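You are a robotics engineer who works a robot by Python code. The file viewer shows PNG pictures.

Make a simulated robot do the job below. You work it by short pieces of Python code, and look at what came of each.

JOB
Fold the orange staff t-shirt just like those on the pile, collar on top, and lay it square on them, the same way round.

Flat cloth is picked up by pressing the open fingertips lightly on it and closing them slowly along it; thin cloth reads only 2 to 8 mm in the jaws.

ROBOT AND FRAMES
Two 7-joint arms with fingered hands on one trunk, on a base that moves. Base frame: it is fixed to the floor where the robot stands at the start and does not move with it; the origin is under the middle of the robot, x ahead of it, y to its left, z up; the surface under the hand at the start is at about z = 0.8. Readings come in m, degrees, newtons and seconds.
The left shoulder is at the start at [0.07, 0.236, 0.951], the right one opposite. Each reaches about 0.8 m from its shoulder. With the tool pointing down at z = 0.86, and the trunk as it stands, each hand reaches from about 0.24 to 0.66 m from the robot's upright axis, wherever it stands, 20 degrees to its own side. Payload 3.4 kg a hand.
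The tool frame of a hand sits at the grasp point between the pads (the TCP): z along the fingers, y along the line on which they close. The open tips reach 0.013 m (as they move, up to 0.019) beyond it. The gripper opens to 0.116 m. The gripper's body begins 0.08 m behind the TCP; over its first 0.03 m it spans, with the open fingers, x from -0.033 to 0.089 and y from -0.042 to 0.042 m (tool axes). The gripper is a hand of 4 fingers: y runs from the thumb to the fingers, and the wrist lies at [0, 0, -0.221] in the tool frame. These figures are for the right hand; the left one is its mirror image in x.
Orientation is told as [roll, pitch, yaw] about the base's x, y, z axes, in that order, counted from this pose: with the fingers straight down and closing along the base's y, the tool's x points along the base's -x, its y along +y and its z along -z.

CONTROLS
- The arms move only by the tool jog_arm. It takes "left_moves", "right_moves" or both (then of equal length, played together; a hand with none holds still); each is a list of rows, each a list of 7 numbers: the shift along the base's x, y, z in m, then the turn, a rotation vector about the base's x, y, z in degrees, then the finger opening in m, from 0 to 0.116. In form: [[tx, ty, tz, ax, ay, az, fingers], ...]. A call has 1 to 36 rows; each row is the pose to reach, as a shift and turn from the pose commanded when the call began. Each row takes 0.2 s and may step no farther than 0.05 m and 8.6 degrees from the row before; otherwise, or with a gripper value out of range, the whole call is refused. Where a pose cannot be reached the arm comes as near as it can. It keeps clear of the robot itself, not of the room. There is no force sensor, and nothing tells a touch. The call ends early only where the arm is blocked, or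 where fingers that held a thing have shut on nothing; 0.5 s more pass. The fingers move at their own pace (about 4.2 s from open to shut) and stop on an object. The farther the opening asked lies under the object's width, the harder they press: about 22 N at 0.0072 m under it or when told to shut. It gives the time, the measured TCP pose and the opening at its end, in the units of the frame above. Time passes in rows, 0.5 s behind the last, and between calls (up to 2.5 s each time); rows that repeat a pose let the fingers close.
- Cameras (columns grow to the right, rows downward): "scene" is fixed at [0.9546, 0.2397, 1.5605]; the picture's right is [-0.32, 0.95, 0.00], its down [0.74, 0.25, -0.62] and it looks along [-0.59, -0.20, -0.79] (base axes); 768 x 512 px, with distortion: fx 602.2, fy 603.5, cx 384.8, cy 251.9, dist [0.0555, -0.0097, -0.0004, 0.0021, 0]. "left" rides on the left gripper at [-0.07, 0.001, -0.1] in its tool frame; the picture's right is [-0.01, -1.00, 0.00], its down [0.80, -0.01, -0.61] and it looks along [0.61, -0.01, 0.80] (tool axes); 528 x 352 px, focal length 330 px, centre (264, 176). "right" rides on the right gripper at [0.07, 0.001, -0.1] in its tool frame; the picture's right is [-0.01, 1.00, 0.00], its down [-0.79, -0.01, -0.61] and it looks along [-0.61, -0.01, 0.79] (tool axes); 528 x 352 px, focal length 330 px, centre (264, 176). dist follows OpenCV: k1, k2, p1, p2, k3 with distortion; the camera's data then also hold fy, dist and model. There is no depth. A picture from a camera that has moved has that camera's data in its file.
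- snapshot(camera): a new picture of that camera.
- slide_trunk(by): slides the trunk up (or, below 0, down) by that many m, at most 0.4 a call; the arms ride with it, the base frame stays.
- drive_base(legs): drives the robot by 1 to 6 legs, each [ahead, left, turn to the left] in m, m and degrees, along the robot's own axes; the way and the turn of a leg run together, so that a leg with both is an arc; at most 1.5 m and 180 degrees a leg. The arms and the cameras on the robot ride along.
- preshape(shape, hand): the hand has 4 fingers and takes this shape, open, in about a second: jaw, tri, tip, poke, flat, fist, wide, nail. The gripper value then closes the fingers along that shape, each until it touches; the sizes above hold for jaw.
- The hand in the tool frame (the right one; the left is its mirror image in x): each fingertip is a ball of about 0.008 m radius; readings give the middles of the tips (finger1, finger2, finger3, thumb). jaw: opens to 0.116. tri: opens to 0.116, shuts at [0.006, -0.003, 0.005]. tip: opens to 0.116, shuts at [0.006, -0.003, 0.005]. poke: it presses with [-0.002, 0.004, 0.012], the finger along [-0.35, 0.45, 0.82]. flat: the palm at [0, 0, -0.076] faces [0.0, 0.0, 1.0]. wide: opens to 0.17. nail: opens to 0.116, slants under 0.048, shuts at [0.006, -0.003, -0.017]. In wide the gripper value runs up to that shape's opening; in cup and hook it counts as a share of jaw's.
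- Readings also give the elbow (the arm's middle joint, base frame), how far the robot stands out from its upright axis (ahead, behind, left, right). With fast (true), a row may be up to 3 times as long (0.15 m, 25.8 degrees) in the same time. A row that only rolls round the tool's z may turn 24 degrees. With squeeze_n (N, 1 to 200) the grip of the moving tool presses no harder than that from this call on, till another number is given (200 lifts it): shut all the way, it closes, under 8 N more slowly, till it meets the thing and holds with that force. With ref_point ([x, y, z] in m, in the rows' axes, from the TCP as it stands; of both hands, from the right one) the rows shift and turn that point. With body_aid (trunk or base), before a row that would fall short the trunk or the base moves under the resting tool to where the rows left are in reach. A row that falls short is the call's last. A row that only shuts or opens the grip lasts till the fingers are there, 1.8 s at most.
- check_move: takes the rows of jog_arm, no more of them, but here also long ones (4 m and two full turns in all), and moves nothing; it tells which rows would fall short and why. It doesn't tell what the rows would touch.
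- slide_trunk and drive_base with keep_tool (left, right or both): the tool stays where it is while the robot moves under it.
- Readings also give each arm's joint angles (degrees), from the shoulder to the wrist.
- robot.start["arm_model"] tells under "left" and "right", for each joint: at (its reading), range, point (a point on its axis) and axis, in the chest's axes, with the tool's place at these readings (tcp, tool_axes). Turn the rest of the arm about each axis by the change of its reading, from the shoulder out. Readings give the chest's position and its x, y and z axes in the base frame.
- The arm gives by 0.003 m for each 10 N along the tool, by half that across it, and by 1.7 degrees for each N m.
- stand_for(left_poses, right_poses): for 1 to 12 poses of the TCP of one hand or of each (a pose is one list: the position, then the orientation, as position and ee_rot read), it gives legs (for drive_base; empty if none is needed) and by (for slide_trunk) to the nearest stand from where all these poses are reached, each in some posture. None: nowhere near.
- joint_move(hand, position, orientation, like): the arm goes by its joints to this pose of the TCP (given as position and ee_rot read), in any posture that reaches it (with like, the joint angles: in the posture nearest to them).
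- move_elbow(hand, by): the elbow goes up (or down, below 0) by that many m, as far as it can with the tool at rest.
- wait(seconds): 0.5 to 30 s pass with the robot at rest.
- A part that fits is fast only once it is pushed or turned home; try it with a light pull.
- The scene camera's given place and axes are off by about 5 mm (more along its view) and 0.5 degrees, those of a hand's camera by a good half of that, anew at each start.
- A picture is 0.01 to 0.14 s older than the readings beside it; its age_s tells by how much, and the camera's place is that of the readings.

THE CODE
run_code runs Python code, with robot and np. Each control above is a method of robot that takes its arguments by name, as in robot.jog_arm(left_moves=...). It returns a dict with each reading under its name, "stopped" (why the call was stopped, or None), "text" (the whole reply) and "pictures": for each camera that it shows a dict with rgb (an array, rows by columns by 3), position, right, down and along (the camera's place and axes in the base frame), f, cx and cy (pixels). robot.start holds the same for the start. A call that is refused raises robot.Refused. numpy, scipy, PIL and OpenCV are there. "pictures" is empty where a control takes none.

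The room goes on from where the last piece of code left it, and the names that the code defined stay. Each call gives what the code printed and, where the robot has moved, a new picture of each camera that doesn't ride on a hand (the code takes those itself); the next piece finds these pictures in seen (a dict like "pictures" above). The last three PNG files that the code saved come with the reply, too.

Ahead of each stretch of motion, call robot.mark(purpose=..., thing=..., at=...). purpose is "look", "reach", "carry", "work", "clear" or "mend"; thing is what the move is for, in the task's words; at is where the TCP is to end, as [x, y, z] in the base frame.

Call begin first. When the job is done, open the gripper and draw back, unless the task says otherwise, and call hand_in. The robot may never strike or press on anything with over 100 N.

Request:
begin()

```text
The code runs in /workdir/runs/start0.
time_s: 0.0
left_position: [0.3407, 0.231, 1.0964]
left_ee_rot: [0.0, 0.1, 0.0]
left_opening: 0.1158
left_shape: jaw
left_fingertips: [[-0.0195, 0.0662, 0.0045], [0.0192, 0.0658, 0.0044], [0.0185, -0.0664, 0.0045], [-0.0196, -0.066, 0.0051]]
left_joint angles: [168.9, 39.9, -125.6, 88.0, -35.4, 115.2, -48.4]
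left_elbow: [0.13, 0.394, 1.168]
right_position: [0.4123, -0.155, 1.1208]
right_ee_rot: [0.0, 0.0, 0.0]
right_opening: 0.1158
right_shape: jaw
right_fingertips: [[0.0193, 0.0664, 0.0049], [-0.019, 0.0665, 0.0047], [-0.0191, -0.0657, 0.0058], [0.0187, -0.0661, 0.0048]]
right_joint angles: [157.6, 18.0, -125.7, 61.6, 148.2, -115.1, -54.0]
right_elbow: [0.187, -0.299, 1.191]
trunk travel left (down, up): [-0.457, 0.483]
robot x, y, heading: [0.0036, -0.0024, -0.1]
stands out: [0.46, 0.26, 0.47, 0.38]
chest position: [0.0018, 0.0004, 0.9506]
chest axes: [[1.0, 0.0, -0.0019], [0.0, 1.0, -0.0004], [0.0019, 0.0004, 1.0]]
at 0 s; pictures: scene
```

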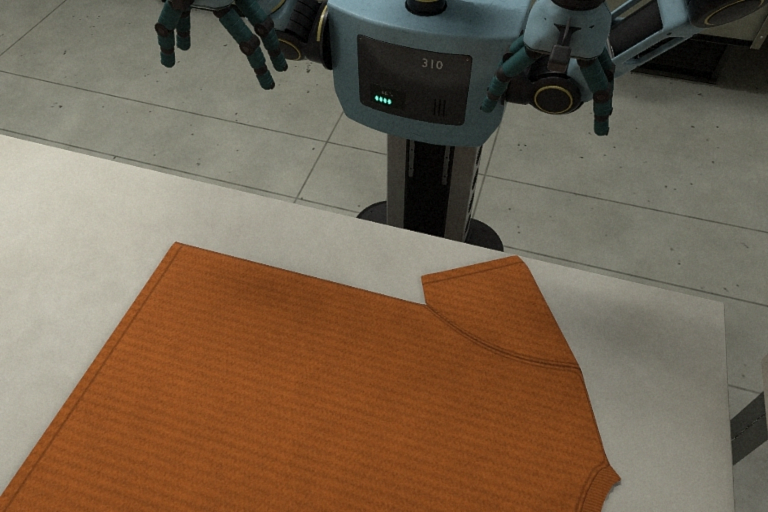

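```python
from PIL import Image
import cv2, json
print(robot.start.keys())
def save(p,name):
    Image.fromarray(p['rgb']).save(name)
P={}
for c in ['scene','left','right']:
    r=robot.snapshot(camera=c)
    p=r['pictures'][c]; P[c]=p
    print({k:v for k,v in p.items() if k!='rgb'})
    save(p,c+'0.png')
print(robot.start['arm_model'])
print(r['text'])
```

```text
dict_keys(['stopped', 'text', 'time_s', 'left_position', 'left_ee_rot', 'left_opening', 'left_shape', 'left_fingertips', 'left_joint angles', 'left_elbow', 'right_position', 'right_ee_rot', 'right_opening', 'right_shape', 'right_fingertips', 'right_joint angles', 'right_elbow', 'trunk travel left (down, up)', 'robot x, y, heading', 'stands out', 'chest position', 'chest axes', 'pictures', 'arm_model'])
{'position': array([0.9546, 0.2397, 1.5605]), 'right': array([-0.3184,  0.948 ,  0.    ]), 'down': array([ 0.7446,  0.2501, -0.6189]), 'along': array([-0.5867, -0.1971, -0.7854]), 'f': 602.2, 'cx': 384.8, 'cy': 251.9, 'fy': 603.5, 'dist': array([ 0.0555, -0.0097, -0.0004,  0.0021,  0.    ]), 'model': 'radial', 'age_s': 0.019}
{'position': array([0.4108, 0.2318, 1.195 ]), 'right': array([ 0.0102, -1.    ,  0.0014]), 'down': array([-0.7949, -0.0073,  0.6067]), 'along': array([-0.6067, -0.0073, -0.7949]), 'f': 329.5, 'cx': 264.0, 'cy': 176.0, 'age_s': 0.039}
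{'position': array([ 0.3422, -0.1533,  1.2203]), 'right': array([ 8.4e-03,  1.0e+00, -2.0e-04]), 'down': array([ 0.794 , -0.0066,  0.6079]), 'along': array([ 0.6079, -0.0053, -0.794 ]), 'f': 329.5, 'cx': 264.0, 'cy': 176.0, 'age_s': 0.047}
{'left': {'at': [168.89, 39.93, -125.56, 87.95, -35.37, 115.24, -48.37], 'range': [[-66.0, 170.0], [-23.0, 147.0], [-147.0, 147.0], [2.0, 144.0], [-164.0, 164.0], [-115.0, 115.0], [-172.0, 172.0]], 'point': [[0.0682, 0.1688, 0.0003], [0.0682, 0.2357, 0.0003], [0.0802, 0.2883, 0.0621], [0.1274, 0.3933, 0.2178], [0.1965, 0.354, 0.2805], [0.3359, 0.23, 0.3688], [0.336, 0.23, 0.3138]], 'axis': [[0.0, -1.0, -0.0004], [-0.9816, -0.0001, 0.1908], [-0.1463, -0.6416, -0.7529], [0.7274, 0.4461, -0.5215], [-0.6753, 0.6007, -0.4281], [0.6639, 0.7478, 0.002], [-0.0027, -0.0003, 1.0]], 'slides': [False, False, False, False, False, False, False], 'tcp': [0.3364, 0.2301, 0.1474], 'tool_axes': [[-1.0, -0.0005, -0.0027], [-0.0005, 1.0, 0.0003], [0.0027, 0.0003, -1.0]]}, 'right': {'at': [157.64, 18.04, -125.75, 61.63, 148.19, -115.14, -54.0], 'range': [[-66.0, 170.0], [-23.0, 147.0], [-147.0, 147.0], [2.0, 144.0], [-164.0, 164.0], [-115.0, 115.0], [-172.0, 172.0]], 'point': [[0.0682, -0.1696, 0.0002], [0.0682, -0.2365, 0.0001], [0.0977, -0.2619, 0.0723], [0.1849, -0.2991, 0.2411], [0.2563, -0.2658, 0.3048], [0.407, -0.1561, 0.3932], [0.4073, -0.1561, 0.3382]], 'axis': [[0.0, -1.0, -0.0004], [0.9255, 0.0002, -0.3787], [0.3601, -0.31, 0.8799], [-0.6826, 0.5553, 0.475], [0.7306, 0.5317, 0.4284], [0.5878, -0.809, 0.0015], [0.0042, 0.0011, -1.0]], 'slides': [False, False, False, False, False, False, False], 'tcp': [0.408, -0.1559, 0.1718], 'tool_axes': [[-1.0, 0.0, -0.0042], [0.0, 1.0, 0.0011], [0.0042, 0.0011, -1.0]]}}
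taken
at 0 s; pictures: scene0.png, left0.png, right0.png
```

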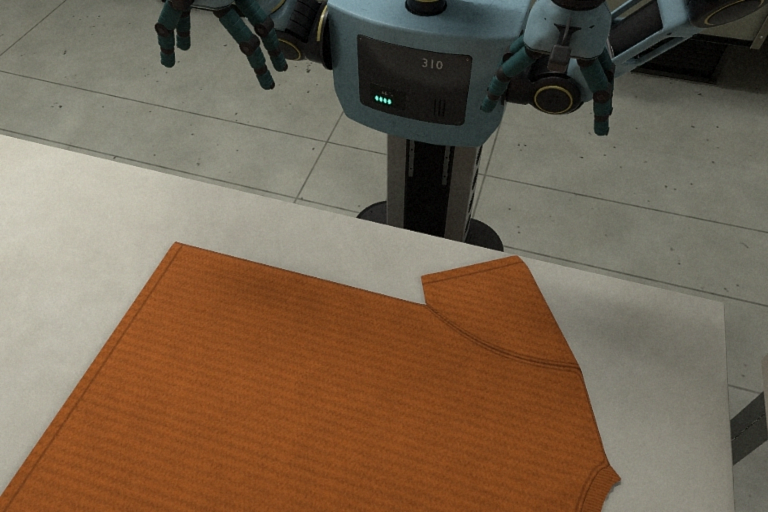

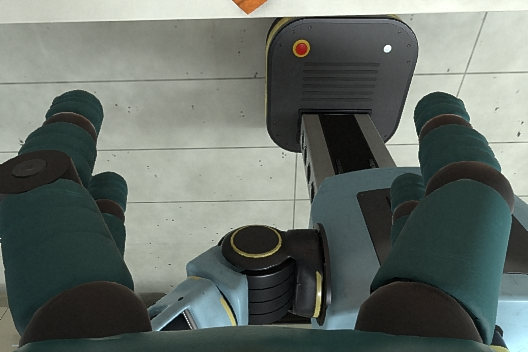

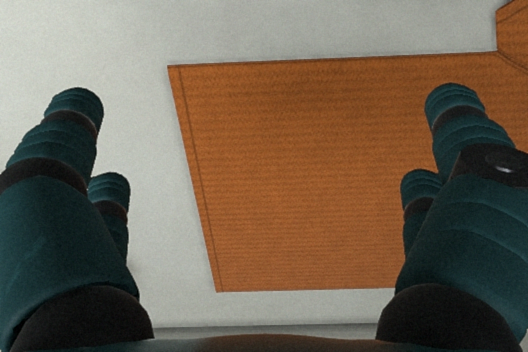

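```python
def ray(p,u,v):
    if 'dist' in p and p.get('dist') is not None:
        K=np.array([[p['f'],0,p['cx']],[0,p.get('fy',p['f']),p['cy']],[0,0,1]])
        x,y=cv2.undistortPoints(np.array([[[u,v]]],float),K,np.array(p['dist']))[0,0]
    else:
        x=(u-p['cx'])/p['f']; y=(v-p['cy'])/p['f']
    d=np.array(p['along'])+x*np.array(p['right'])+y*np.array(p['down'])
    return np.array(p['position']),d/np.linalg.norm(d)
def bp(p,u,v,z=0.8):
    o,d=ray(p,u,v); return o+d*(z-o[2])/d[2]
def proj(p,X):
    X=np.atleast_2d(np.array(X,float))-p['position']
    zc=X@p['along']; x=X@p['right']/zc; y=X@p['down']/zc
    if 'dist' in p and p.get('dist') is not None:
        k1,k2,p1,p2,k3=p['dist']; r2=x*x+y*y; k=1+k1*r2+k2*r2**2+k3*r2**3
        x,y=x*k+2*p1*x*y+p2*(r2+2*x*x), y*k+p1*(r2+2*y*y)+2*p2*x*y
    return np.stack([p['cx']+p['f']*x,p['cy']+p.get('fy',p['f'])*y],1),zc
def tri(obs):
    A=np.zeros((3,3));b=np.zeros(3)
    for p,u,v in obs:
        o,d=ray(p,u,v); M=np.eye(3)-np.outer(d,d); A+=M; b+=M@o
    X=np.linalg.solve(A,b)
    return X,[np.round(proj(p,X)[0][0]-[u,v],1) for p,u,v in obs]
def ortho(p,x0,x1,y0,y1,z=0.8,s=1000,grid=0.1):
    # top view: up=+x, left=+y
    H=int((x1-x0)*s);W=int((y1-y0)*s)
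    xs=x1-np.arange(H)/s; ys=y1-np.arange(W)/s
    XX,YY=np.meshgrid(xs,ys,indexing='ij')
    uv,zc=proj(p,np.stack([XX.ravel(),YY.ravel(),np.full(XX.size,z)],1))
    uv[zc<=0.01]=-10
    if 'dist' in p:
        Q=np.stack([XX.ravel(),YY.ravel(),np.full(XX.size,z)],1)-p['position']
        rr=np.hypot(Q@p['right'],Q@p['down'])/zc; uv[rr>1.2]=-10
    im=cv2.remap(p['rgb'],uv[:,0].reshape(H,W).astype(np.float32),uv[:,1].reshape(H,W).astype(np.float32),cv2.INTER_CUBIC)
    if grid:
        ov=im.copy()
        for x in np.arange(np.ceil(x0/grid-1e-6)*grid,x1,grid):
            r=int(round((x1-x)*s)); cv2.line(ov,(0,r),(W,r),(0,255,255),1)
        for y in np.arange(np.ceil(y0/grid-1e-6)*grid,y1,grid):
            c=int(round((y1-y)*s)); cv2.line(ov,(c,0),(c,H),(0,255,255),1)
        im=cv2.addWeighted(im,0.75,ov,0.25,0)
        for x in np.arange(np.ceil(x0/grid-1e-6)*grid,x1,grid):
            r=int(round((x1-x)*s)); cv2.putText(im,'%.2f'%x,(2,r-2),0,0.4,(255,255,0),1)
        for y in np.arange(np.ceil(y0/grid-1e-6)*grid,y1,grid):
            c=int(round((y1-y)*s)); cv2.putText(im,'%.2f'%y,(c+2,12),0,0.4,(255,255,0),1)
    return im
np.set_printoptions(precision=4,suppress=True)
S=P['scene'];R=P['right'];L=P['left']
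print(tri([(S,176,242),(R,167.5,66)]))
print(tri([(S,426,305),(R,497,51)]))
for n,uv in dict(hem=(176,242),pit=(426,305),sl1=(421,277),sl2=(521,256),sh=(581,369),neck=(607,462),col=(621,481),tc=(723,303),te=(0,135),te2=(731,511)).items(): print(n,bp(S,*uv))
for uv in [(167.5,66),(217,292),(394,288),(497,51),(160,328),(370,323)]: print(uv,bp(R,*uv))
print(bp(L,249,14),bp(L,0,22),bp(L,527,11))
Image.fromarray(ortho(S,0.1,1.2,-0.8,0.8,s=600)).save('o1.png')
Image.fromarray(ortho(R,0.1,1.4,-0.8,0.8,s=600)).save('o2.png')
```

```text
(array([ 0.4815, -0.2736,  0.81  ]), [array([-1.1, -0.2]), array([ 1.1, -0.6])])
(array([0.4676, 0.1375, 0.8025]), [array([-2.3,  1.2]), array([ 3.6, -1.7])])
hem [ 0.4751 -0.2786  0.8   ]
pit [0.4629 0.1398 0.8   ]
sl1 [0.4156 0.118  0.8   ]
sl2 [0.3253 0.2571 0.8   ]
sh [0.4954 0.3716 0.8   ]
neck [0.6141 0.4173 0.8   ]
col [0.632  0.4354 0.8   ]
tc [0.3185 0.554  0.8   ]
te [ 0.3532 -0.7162  0.8   ]
te2 [0.6246 0.5582 0.8   ]
(167.5, 66) [ 0.4857 -0.2781  0.8   ]
(217, 292) [ 0.9845 -0.2622  0.8   ]
(394, 288) [0.9726 0.1236 0.8   ]
(497, 51) [0.4704 0.1356 0.8   ]
(160, 328) [ 1.1374 -0.4185  0.8   ]
(370, 323) [1.1178 0.0987 0.8   ]
[0.3326 0.2469 0.8   ] [0.3218 0.5235 0.8   ] [ 0.3386 -0.0568  0.8   ]
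at 0 s; pictures: o1.png, o2.png
```

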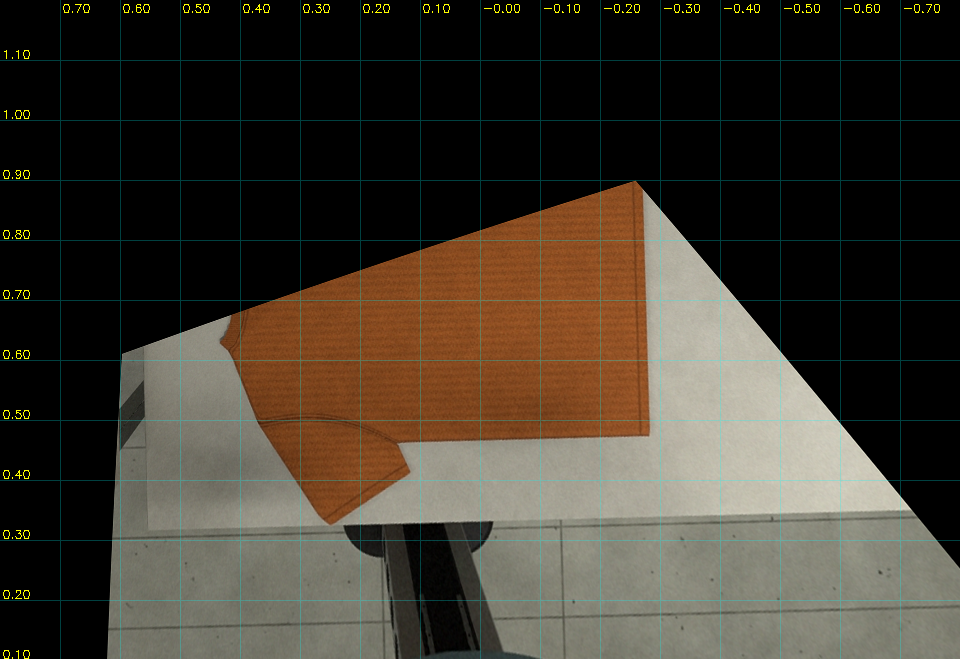

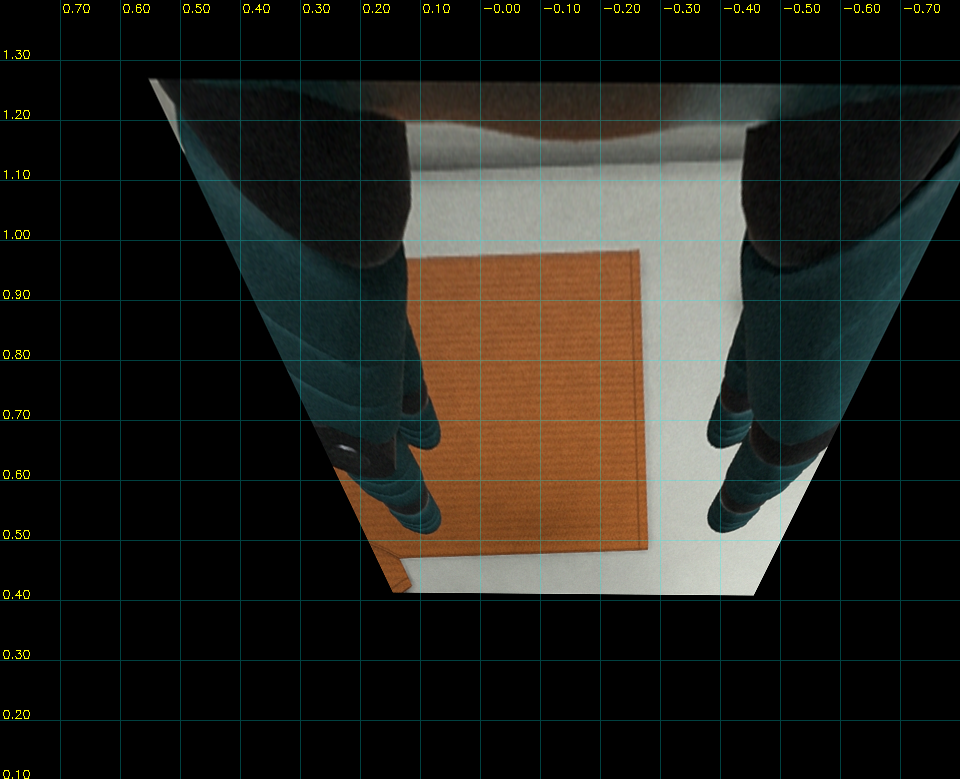

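```python
from scipy.spatial.transform import Rotation as Rot, Slerp
def lin(shift,rv,n,op):
    return [list(np.r_[np.array(shift)*(i+1)/n,np.array(rv)*(i+1)/n,op]) for i in range(n)]
for sh,rv in [([0.05,-0.28,0.05],[0,0,-60]),([0.05,-0.28,0.08],[-10,-5,-60]),([0.0,-0.25,0.1],[-15,-5,-55])]:
    r=robot.check_move(right_moves=lin(sh,rv,9,0.116)); print(r['text'])
Image.fromarray(cv2.resize(S['rgb'][300:512,500:768],None,fx=4,fy=4,interpolation=cv2.INTER_CUBIC)).save('z.png')
```

```text
right hand would fall short: row 3, 4, 5, 6, 7, 8, 9 (row 3: joint 3, 6 at its end (1 is at the shoulder); short by 0.022 m and 4.0 degrees; the last pose is in reach with the trunk moved by 0.15 m; with body_aid the robot looks for a place from which the rows are in reach)
right fingertips at the last pose, as now bent (base frame): [[0.509, -0.386, 1.166], [0.528, -0.419, 1.166], [0.413, -0.485, 1.166], [0.394, -0.452, 1.166]]
right hand would fall short: row 3, 4, 5, 6, 7, 8, 9 (row 3: joint 3, 6 at its end (1 is at the shoulder); short by 0.034 m and 7.0 degrees; the last pose is in reach with the trunk moved by 0.15 m; with body_aid the robot looks for a place from which the rows are in reach)
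right fingertips at the last pose, as now bent (base frame): [[0.509, -0.388, 1.187], [0.528, -0.42, 1.193], [0.413, -0.485, 1.206], [0.394, -0.452, 1.2]]
right hand would fall short: row 2, 3, 4, 5, 6, 7, 8, 9 (row 2: joint 3, 6 at its end (1 is at the shoulder); short by 0.011 m and 2.0 degrees; the last pose is in reach with the trunk moved by 0.1 m; with body_aid the robot looks for a place from which the rows are in reach)
right fingertips at the last pose, as now bent (base frame): [[0.454, -0.356, 1.201], [0.476, -0.386, 1.208], [0.368, -0.458, 1.232], [0.346, -0.428, 1.225]]
at 0 s; pictures: scene, z.png
```

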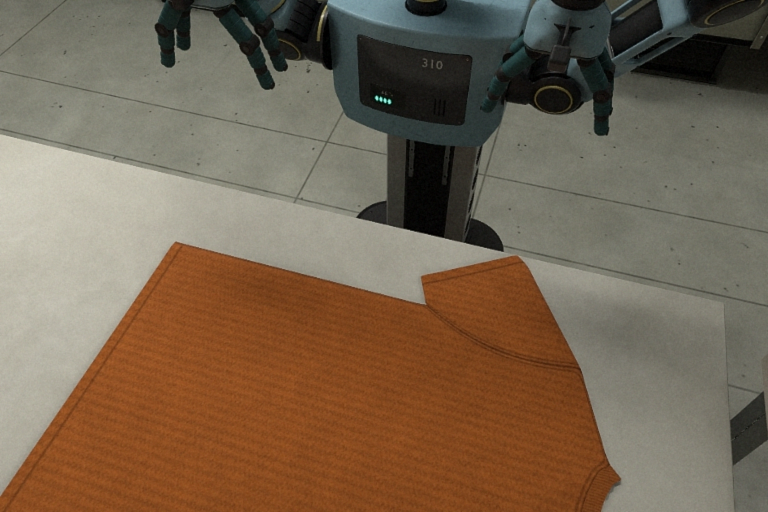

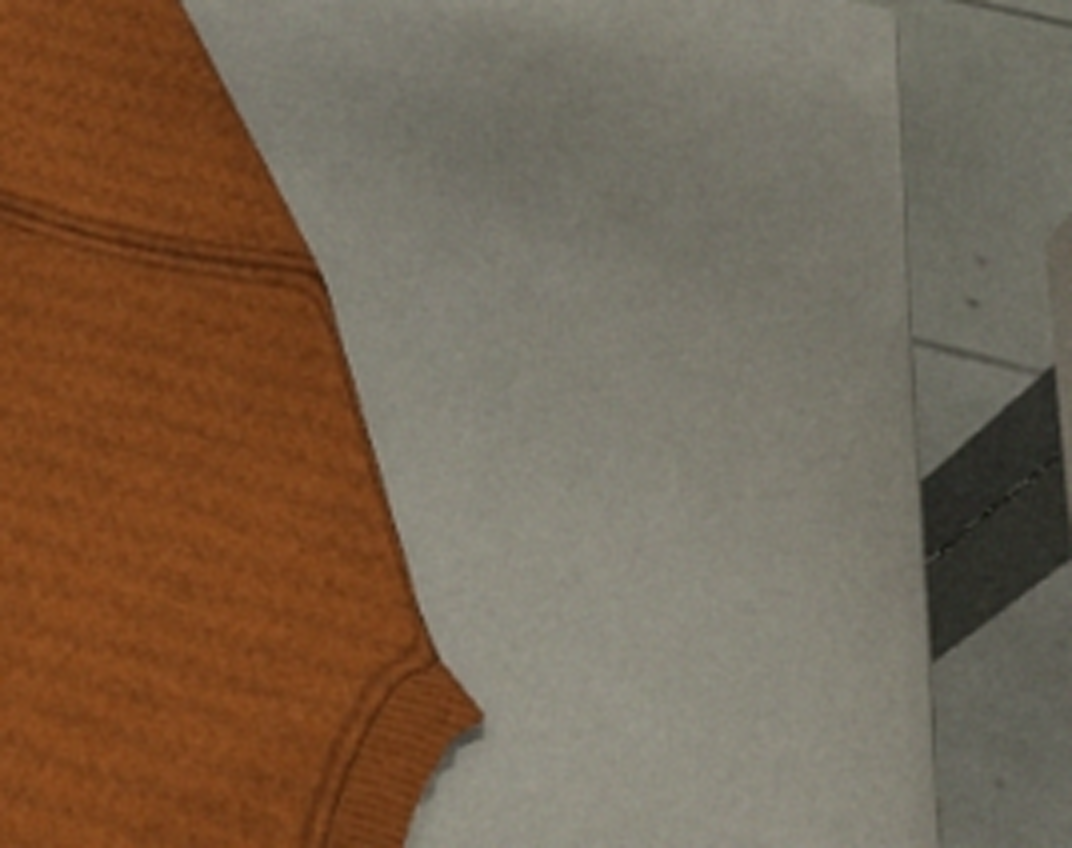

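```python
from scipy.optimize import least_squares
AM=robot.start['arm_model']
def fk(h,q,full=False):
    m=AM[h]; Rm=np.eye(3); t=np.zeros(3); pts=[]
    for i in range(7):
        a=np.array(m['axis'][i]);a=a/np.linalg.norm(a); p=np.array(m['point'][i])
        pts.append(Rm@p+t)
        Ri=Rot.from_rotvec(a*np.radians(q[i]-m['at'][i])).as_matrix()
        t=Rm@(p-Ri@p)+t; Rm=Rm@Ri
    X=Rm@np.array(m['tcp'])+t; T=Rm@np.array(m['tool_axes']).T
    return (X,T,np.array(pts)) if full else (X,T)
R0=np.diag([-1.,1,-1])
def rpy2R(e): return Rot.from_euler('xyz',e,degrees=True).as_matrix()@R0
def R2rpy(T): return Rot.from_matrix(T@R0).as_euler('xyz',degrees=True)
def ik(h,X,T,q0,w=0.002):
    rg=np.array(AM[h]['range']); q0=np.clip(q0,rg[:,0]+1,rg[:,1]-1)
    def f(q):
        x,t=fk(h,q)
        return np.r_[(x-X)*100,Rot.from_matrix(t@T.T).as_rotvec()*30,w*(q-q0)]
    s=least_squares(f,q0,bounds=(rg[:,0],rg[:,1]))
    x,t=fk(h,s.x)
    return s.x,np.linalg.norm(x-X),np.degrees(Rot.from_matrix(t@T.T).magnitude())
for h in AM:
    p=np.array(AM[h]['point']); print(h,np.linalg.norm(p[3]-p[1]),np.linalg.norm(p[5]-p[3]),np.linalg.norm(np.array(AM[h]['tcp'])-p[5]))
    X,T,pts=fk(h,[0,0,0,0,0,0,0],True); print(X,pts)
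st=robot.start
def state(r):
    global st
    st=r
    for k in ['stopped','time_s','left_position','left_ee_rot','left_opening','left_joint angles','left_elbow','right_position','right_ee_rot','right_opening','right_joint angles','right_elbow','robot x, y, heading','chest position']:
        print(k,r.get(k))
print(robot.stand_for(left_poses=[[0.95,0.37,0.81,0,0,0]],right_poses=[[0.96,-0.24,0.81,0,0,0]])['text'])
print(robot.stand_for(left_poses=[[0.95,0.37,0.81,0,-45,0]],right_poses=[[0.96,-0.24,0.81,0,-45,0]])['text'])
```

```text
left 0.2750429966387074 0.30486085350533276 0.22140058717175978
[ 0.0699  0.2361 -0.7981] [[ 0.0682  0.1688  0.0003]
 [ 0.0682  0.2357  0.0004]
 [ 0.0684  0.2357 -0.0817]
 [ 0.0974  0.2358 -0.2731]
 [ 0.0689  0.2358 -0.3703]
 [ 0.0694  0.2359 -0.5767]
 [ 0.0695  0.236  -0.6317]]
right 0.2749884543030853 0.30481440254686126 0.22140234867769581
[ 0.0698 -0.2362 -0.7981] [[ 0.0682 -0.1696  0.0002]
 [ 0.0682 -0.2365  0.0002]
 [ 0.0684 -0.2364 -0.0818]
 [ 0.0974 -0.2364 -0.2732]
 [ 0.0689 -0.2363 -0.3704]
 [ 0.0693 -0.2362 -0.5767]
 [ 0.0694 -0.2363 -0.6317]]
legs: [[0.375, -0.075, 0.0]]
by: 0.1
legs: [[0.3, 0.0, 0.0]]
by: 0.1
at 0 s; pictures: scene
```

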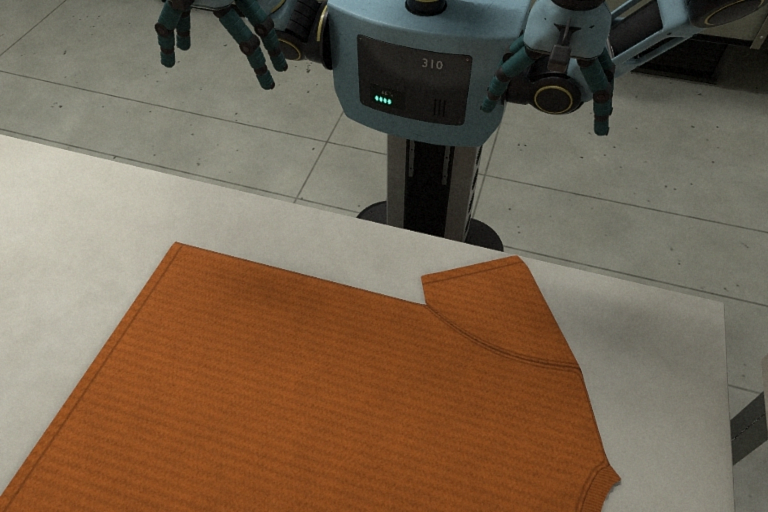

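```python
robot.mark(purpose="look",thing="the pile of folded t-shirts",at=[0.412,-0.155,1.32])
r=robot.slide_trunk(by=0.2); state(r)
PIC={}
def snap(tag,cams=('left','right'),scale=1.5):
    out=[]
    for c in cams:
        p=robot.snapshot(camera=c)['pictures'][c]; PIC[tag+c[0]]=p; out.append(p)
        im=p['rgb']
        if c!='scene' and scale!=1: im=cv2.resize(im,None,fx=scale,fy=scale,interpolation=cv2.INTER_CUBIC)
        Image.fromarray(im).save(f'{tag}_{c}.png')
    return out
snap('a',scale=2)
for sh,rv in [([0.05,-0.28,-0.1],[0,0,-60]),([0.05,-0.25,-0.15],[0,0,-70])]:
    r=robot.check_move(right_moves=lin(sh,rv,9,0.116)); print(r['text'])
```

```text
stopped None
time_s 2.9
left_position [0.3409, 0.2314, 1.2957]
left_ee_rot [0.0, 0.1, 0.1]
left_opening 0.1158
left_joint angles [168.8, 40.1, -125.5, 88.2, -35.4, 115.2, -48.3]
left_elbow [0.13, 0.395, 1.368]
right_position [0.4127, -0.1548, 1.3197]
right_ee_rot [0.0, 0.0, 0.0]
right_opening 0.1158
right_joint angles [157.7, 18.1, -125.9, 61.9, 148.3, -114.9, -54.0]
right_elbow [0.187, -0.299, 1.392]
robot x, y, heading [0.0036, -0.0024, -0.1]
chest position [0.0022, 0.0004, 1.1508]
every row is in reach
right fingertips at the last pose, as now bent (base frame): [[0.509, -0.386, 1.216], [0.528, -0.419, 1.216], [0.413, -0.485, 1.216], [0.394, -0.452, 1.216]]
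every row is in reach
right fingertips at the last pose, as now bent (base frame): [[0.517, -0.365, 1.166], [0.53, -0.401, 1.166], [0.406, -0.446, 1.166], [0.393, -0.41, 1.166]]
at 3 s; pictures: scene, a_left.png, a_right.png
```

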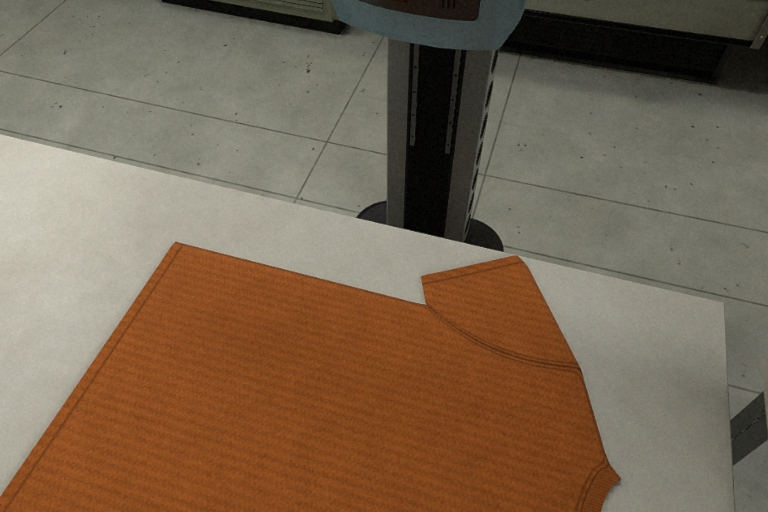

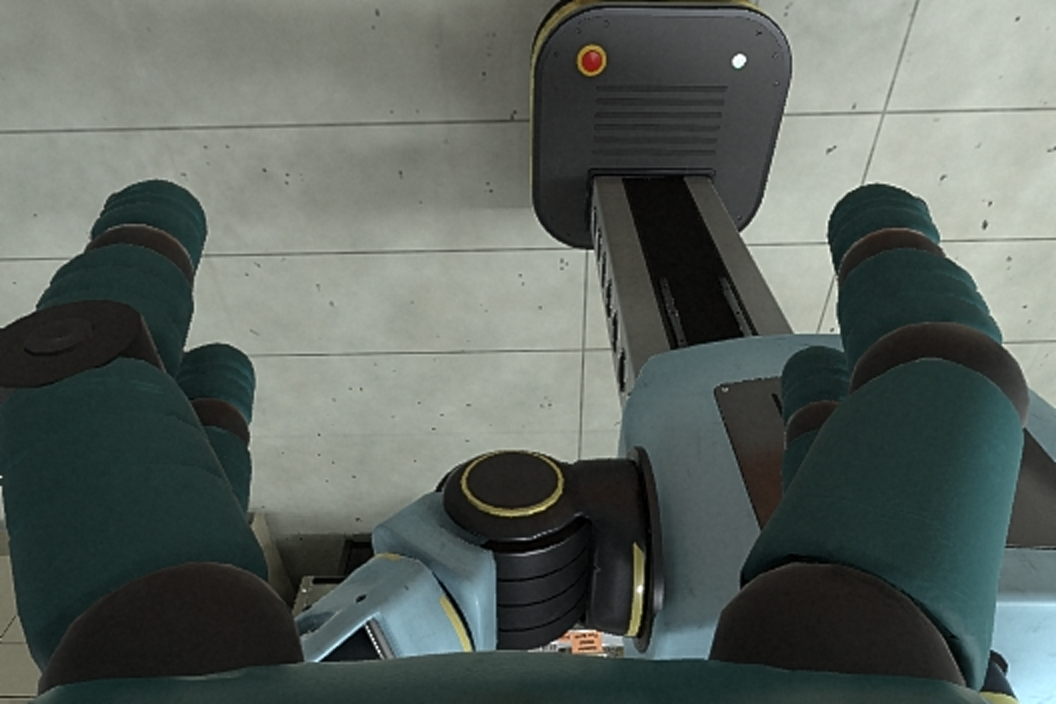

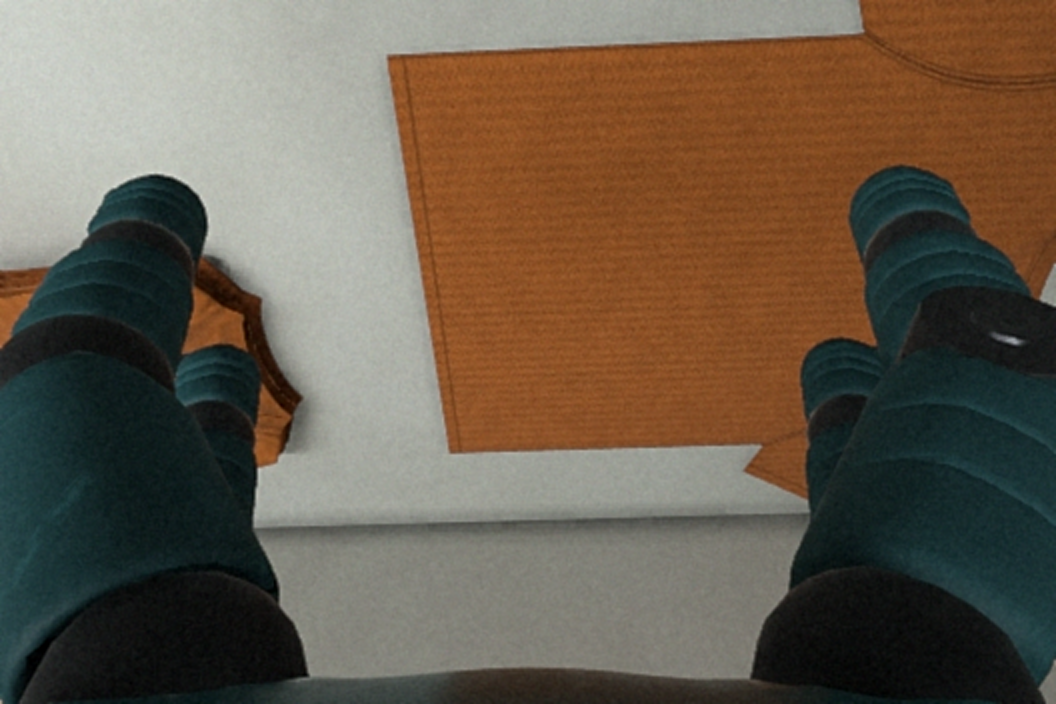

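```python
A=PIC['ar']
for uv in [(102,129),(130,149),(150,200),(139,231),(0,135)]: print(uv,bp(A,*uv,z=0.83))
for uv in [(194,28),(225,226),(431,17),(381,222),(372,235)]: print(uv,bp(A,*uv))
print(tri([(A,194,28),(R,167.5,66),(S,176,242)]))
print(tri([(A,225,226),(R,217,292)]))
print(tri([(A,431,17),(R,497,51),(S,426,305)]))
def campose(h,X,T):
    if h=='right': c=[0.07,0.001,-0.1]; ri=[-0.0084,1,0]; dn=[-0.794,-0.0066,-0.6079]; al=[-0.6079,-0.0053,0.794]
    else: c=[-0.07,0.001,-0.1]; ri=[-0.01,-1,0]; dn=[0.796,-0.0073,-0.605]; al=[0.605,-0.0073,0.796]
    return dict(position=np.array(X)+T@c,right=T@ri,down=T@dn,along=T@al,f=329.5,cx=264,cy=176)
pile=np.array([[0.70,-0.5,0.83],[0.97,-0.5,0.83],[0.97,-0.9,0.83],[0.70,-0.9,0.83]])
for X,e in [([0.55,-0.52,1.12],[0,0,-35]),([0.56,-0.5,1.15],[0,-10,-40]),([0.58,-0.48,1.15],[0,-15,-45])]:
    T=rpy2R(e); print(proj(campose('right',X,T),pile)[0].round())
    rv=Rot.from_matrix(T@rpy2R(st['right_ee_rot']).T).as_rotvec(degrees=True)
    print(robot.check_move(right_moves=lin(np.array(X)-st['right_position'],rv,10,0.116))['text'])
```

```text
(102, 129) [ 0.6701 -0.485   0.83  ]
(130, 149) [ 0.7185 -0.4404  0.83  ]
(150, 200) [ 0.8625 -0.4295  0.83  ]
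(139, 231) [ 0.9687 -0.4811  0.83  ]
(0, 135) [ 0.6823 -0.6991  0.83  ]
(194, 28) [ 0.4868 -0.2779  0.8   ]
(225, 226) [ 0.9831 -0.2631  0.8   ]
(431, 17) [0.4725 0.1341 0.8   ]
(381, 222) [0.9714 0.1509 0.8   ]
(372, 235) [1.0214 0.1367 0.8   ]
(array([ 0.4825, -0.2741,  0.8106]), [array([ 0.8, -1.1]), array([0.7, 0.3]), array([-1.8, -0.1])])
(array([ 0.9808, -0.2621,  0.8024]), [array([0.2, 0. ]), array([-0.3, -0. ])])
(array([0.4692, 0.1359, 0.8028]), [array([ 2.3, -1.7]), array([ 2. , -0.3]), array([-3.6,  1.6])])
[[345. 102.]
 [419. 224.]
 [233. 302.]
 [133. 229.]]
right hand would fall short: row 10 (row 10: the arm is stretched; short by 0.016 m and 1.0 degrees; the last pose is in reach with the trunk moved by 0.05 m; with body_aid the robot looks for a place from which the rows are in reach)
right fingertips at the last pose, as now bent (base frame): [[0.571, -0.456, 1.117], [0.602, -0.477, 1.117], [0.526, -0.586, 1.116], [0.495, -0.564, 1.116]]
[[335.  42.]
 [418. 158.]
 [247. 239.]
 [148. 180.]]
every row is in reach
right fingertips at the last pose, as now bent (base frame): [[0.587, -0.439, 1.143], [0.616, -0.463, 1.15], [0.531, -0.564, 1.15], [0.502, -0.54, 1.143]]
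[[323.  10.]
 [423. 125.]
 [256. 215.]
 [152. 163.]]
every row is in reach
right fingertips at the last pose, as now bent (base frame): [[0.613, -0.422, 1.142], [0.639, -0.448, 1.152], [0.546, -0.541, 1.152], [0.52, -0.515, 1.142]]
at 3 s; pictures: scene
```

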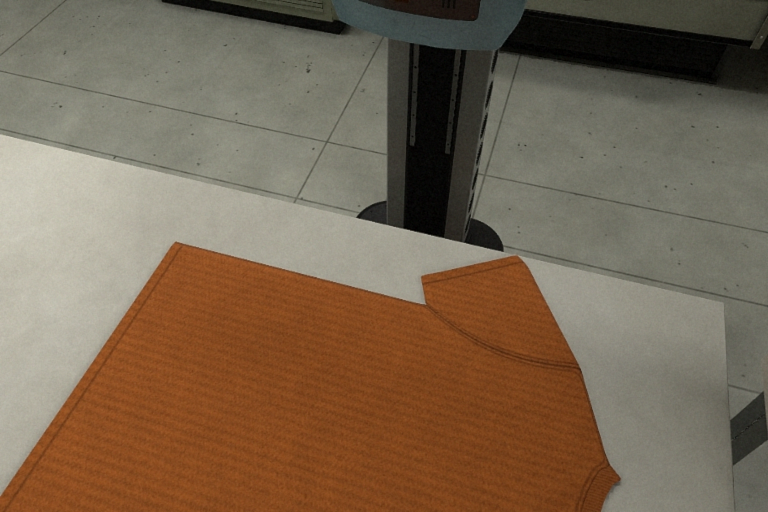

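```python
def smooth(n):
    t=np.arange(1,n+1)/n
    return t*t*(3-2*t)*0.6+t*0.4
def rows_to(h,X,e,n,op,s=None):
    s=s or st
    X0=np.array(s[h+'_position']);T0=rpy2R(s[h+'_ee_rot']); T=rpy2R(e) if np.ndim(e)==1 else e
    rv=Rot.from_matrix(T@T0.T).as_rotvec(degrees=True)
    return [list(np.r_[(np.array(X)-X0)*t,rv*t,op]) for t in smooth(n)]
X,e=[0.585,-0.52,1.12],[0,-12,-28]
print(proj(campose('right',X,rpy2R(e)),pile)[0].round())
rows=rows_to('right',X,e,13,0.116)
c=robot.check_move(right_moves=rows); print(c['text'])
if 'every row' in c['text']:
    robot.mark(purpose="look",thing="the pile of folded t-shirts",at=X)
    r=robot.jog_arm(right_moves=rows); state(r)
    snap('b',['right'],2.5)
```

```text
[[326.  32.]
 [382. 169.]
 [193. 229.]
 [ 88. 150.]]
every row is in reach
right fingertips at the last pose, as now bent (base frame): [[0.599, -0.454, 1.113], [0.632, -0.472, 1.121], [0.57, -0.588, 1.121], [0.537, -0.571, 1.113]]
stopped None
time_s 6.1
left_position [0.3406, 0.2299, 1.2966]
left_ee_rot [0.0, 0.1, 0.0]
left_opening 0.1158
left_joint angles [168.9, 40.1, -125.5, 88.1, -35.3, 115.3, -48.2]
left_elbow [0.129, 0.394, 1.368]
right_position [0.5845, -0.5217, 1.1207]
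right_ee_rot [0.2, -11.9, -27.8]
right_opening 0.1158
right_joint angles [121.4, 41.7, -121.9, 30.9, 107.7, -92.8, -77.4]
right_elbow [0.266, -0.4, 1.253]
robot x, y, heading [0.0036, -0.0024, -0.1]
chest position [0.0026, -0.0007, 1.1507]
at 6 s; pictures: scene, b_right.png
```

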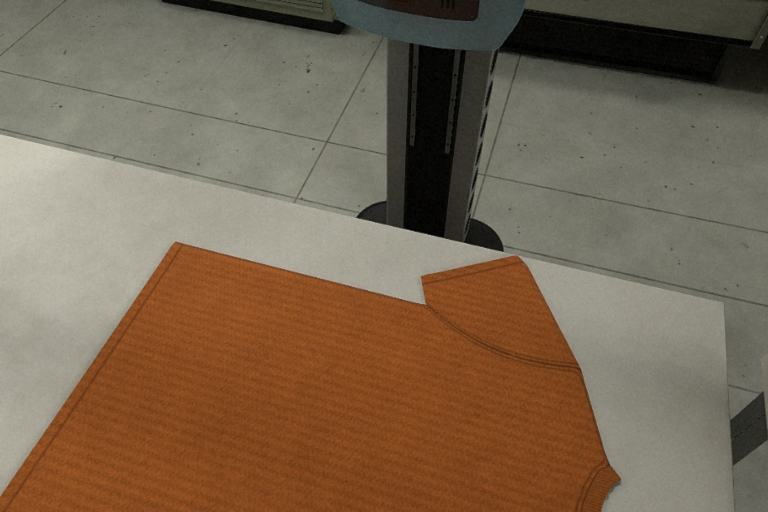

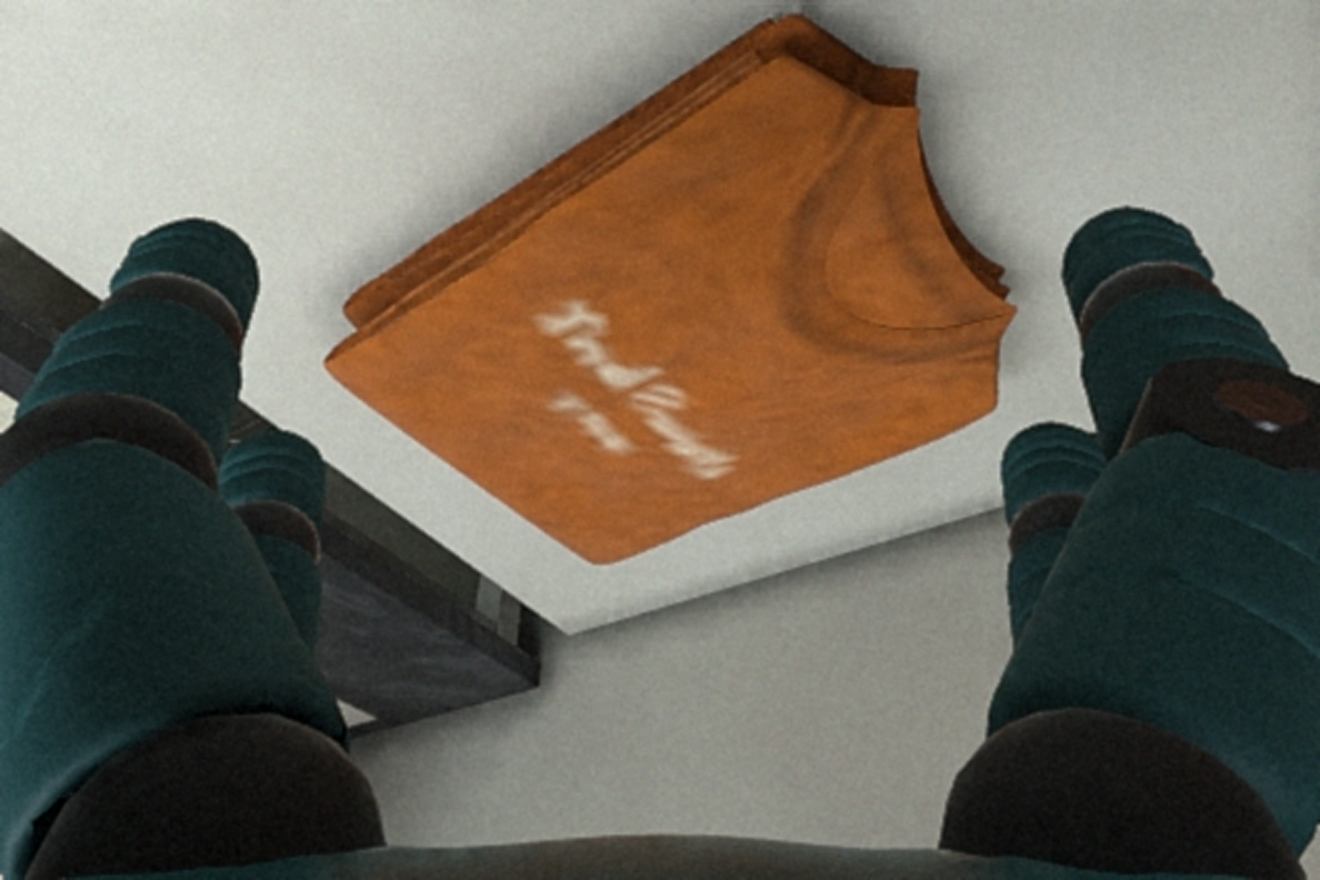

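```python
B=PIC['br']
def crop(p,u0,v0,u1,v1,k,name,gain=1):
    im=cv2.resize(np.clip(p['rgb'][v0:v1,u0:u1].astype(float)*gain,0,255).astype(np.uint8),None,fx=k,fy=k,interpolation=cv2.INTER_CUBIC)
    stp=10 if (u1-u0)<200 else 20
    for u in range((u0//stp+1)*stp,u1,stp):
        x=int((u-u0+0.5)*k); cv2.line(im,(x,0),(x,6),(0,255,255),1); cv2.putText(im,str(u),(x-10,18),0,0.35,(0,255,255),1)
    for v in range((v0//stp+1)*stp,v1,stp):
        y=int((v-v0+0.5)*k); cv2.line(im,(0,y),(6,y),(0,255,255),1); cv2.putText(im,str(v),(8,y+4),0,0.35,(0,255,255),1)
    Image.fromarray(im).save(name)
crop(B,270,0,420,180,6,'c1.png',1.4)
crop(A,70,110,170,245,8,'c2.png',1.4)
Image.fromarray(ortho(B,0.55,1.15,-1.0,-0.3,z=0.84,s=1400,grid=0.05)).save('o1.png')
```

```text
at 6 s; pictures: c1.png, c2.png, o1.png
```

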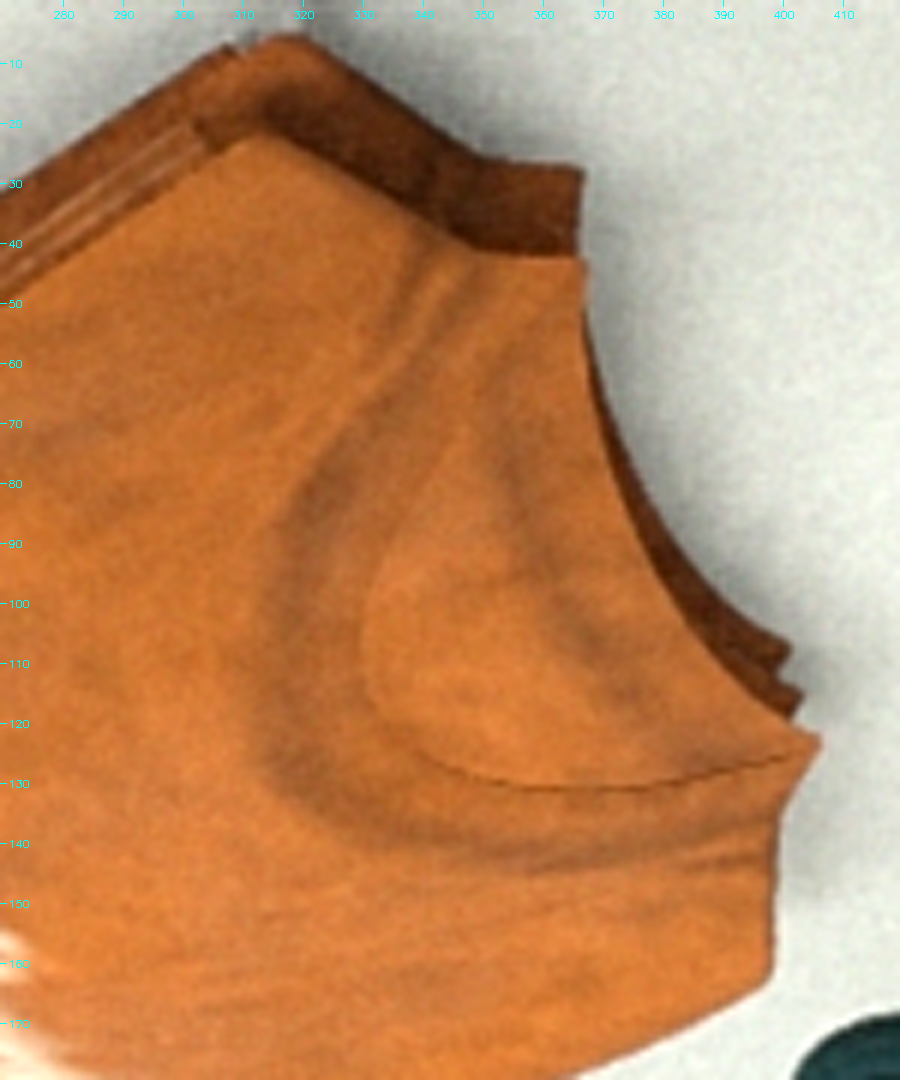

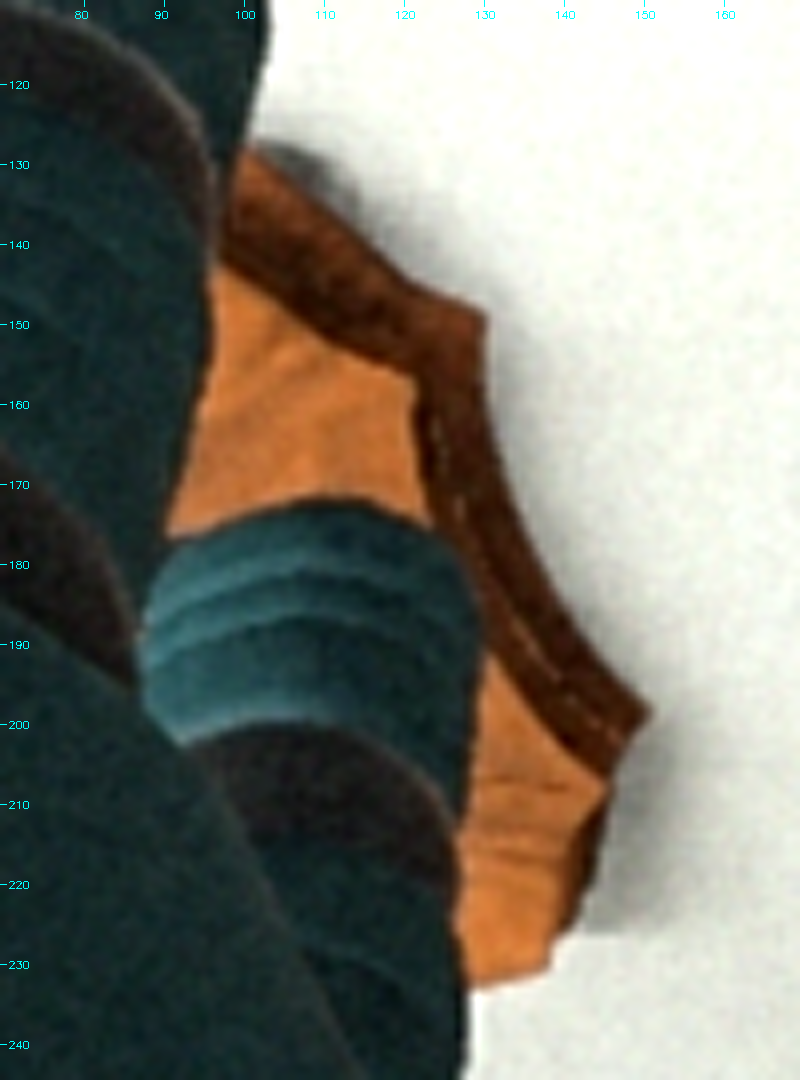

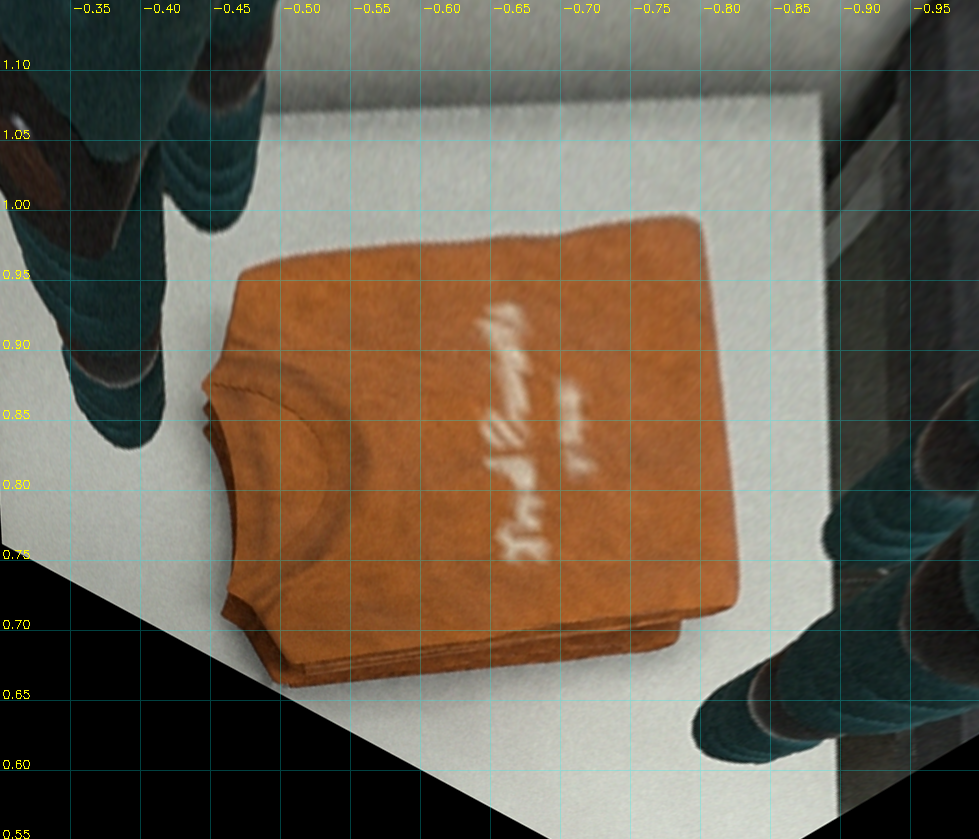

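```python
print('top collar near',tri([(B,367,42.5),(A,121.5,156.5)]))
print('top collar far',tri([(B,406.5,122.5),(A,145.5,207)]))
print('low collar near',tri([(B,366.7,27.5),(A,130.3,149)]))
print('low collar far',tri([(B,401.5,107.5),(A,151,198.5)]))
print('far shoulder',tri([(B,398,162),(A,138,230.5)]))
crop(B,120,60,260,170,8,'c1.png',1.5)
crop(B,220,0,340,90,9,'c2.png',1.5)
Image.fromarray(ortho(A,0.4,1.2,-0.6,0.5,z=0.803,s=1000,grid=0.05)).save('o1.png')
```

```text
top collar near (array([ 0.7333, -0.4612,  0.8341]), [array([0.4, 0.9]), array([-0. , -0.5])])
top collar far (array([ 0.8801, -0.4428,  0.8346]), [array([0.1, 0.4]), array([ 0.1, -0.2])])
low collar near (array([ 0.7362, -0.4546,  0.799 ]), [array([0.6, 1.3]), array([-0.1, -0.8])])
low collar far (array([ 0.8842, -0.4405,  0.7977]), [array([0.2, 0.9]), array([ 0.1, -0.6])])
far shoulder (array([ 0.9433, -0.4711,  0.8499]), [array([0.2, 1. ]), array([ 0.2, -0.7])])
at 6 s; pictures: c1.png, c2.png, o1.png
```

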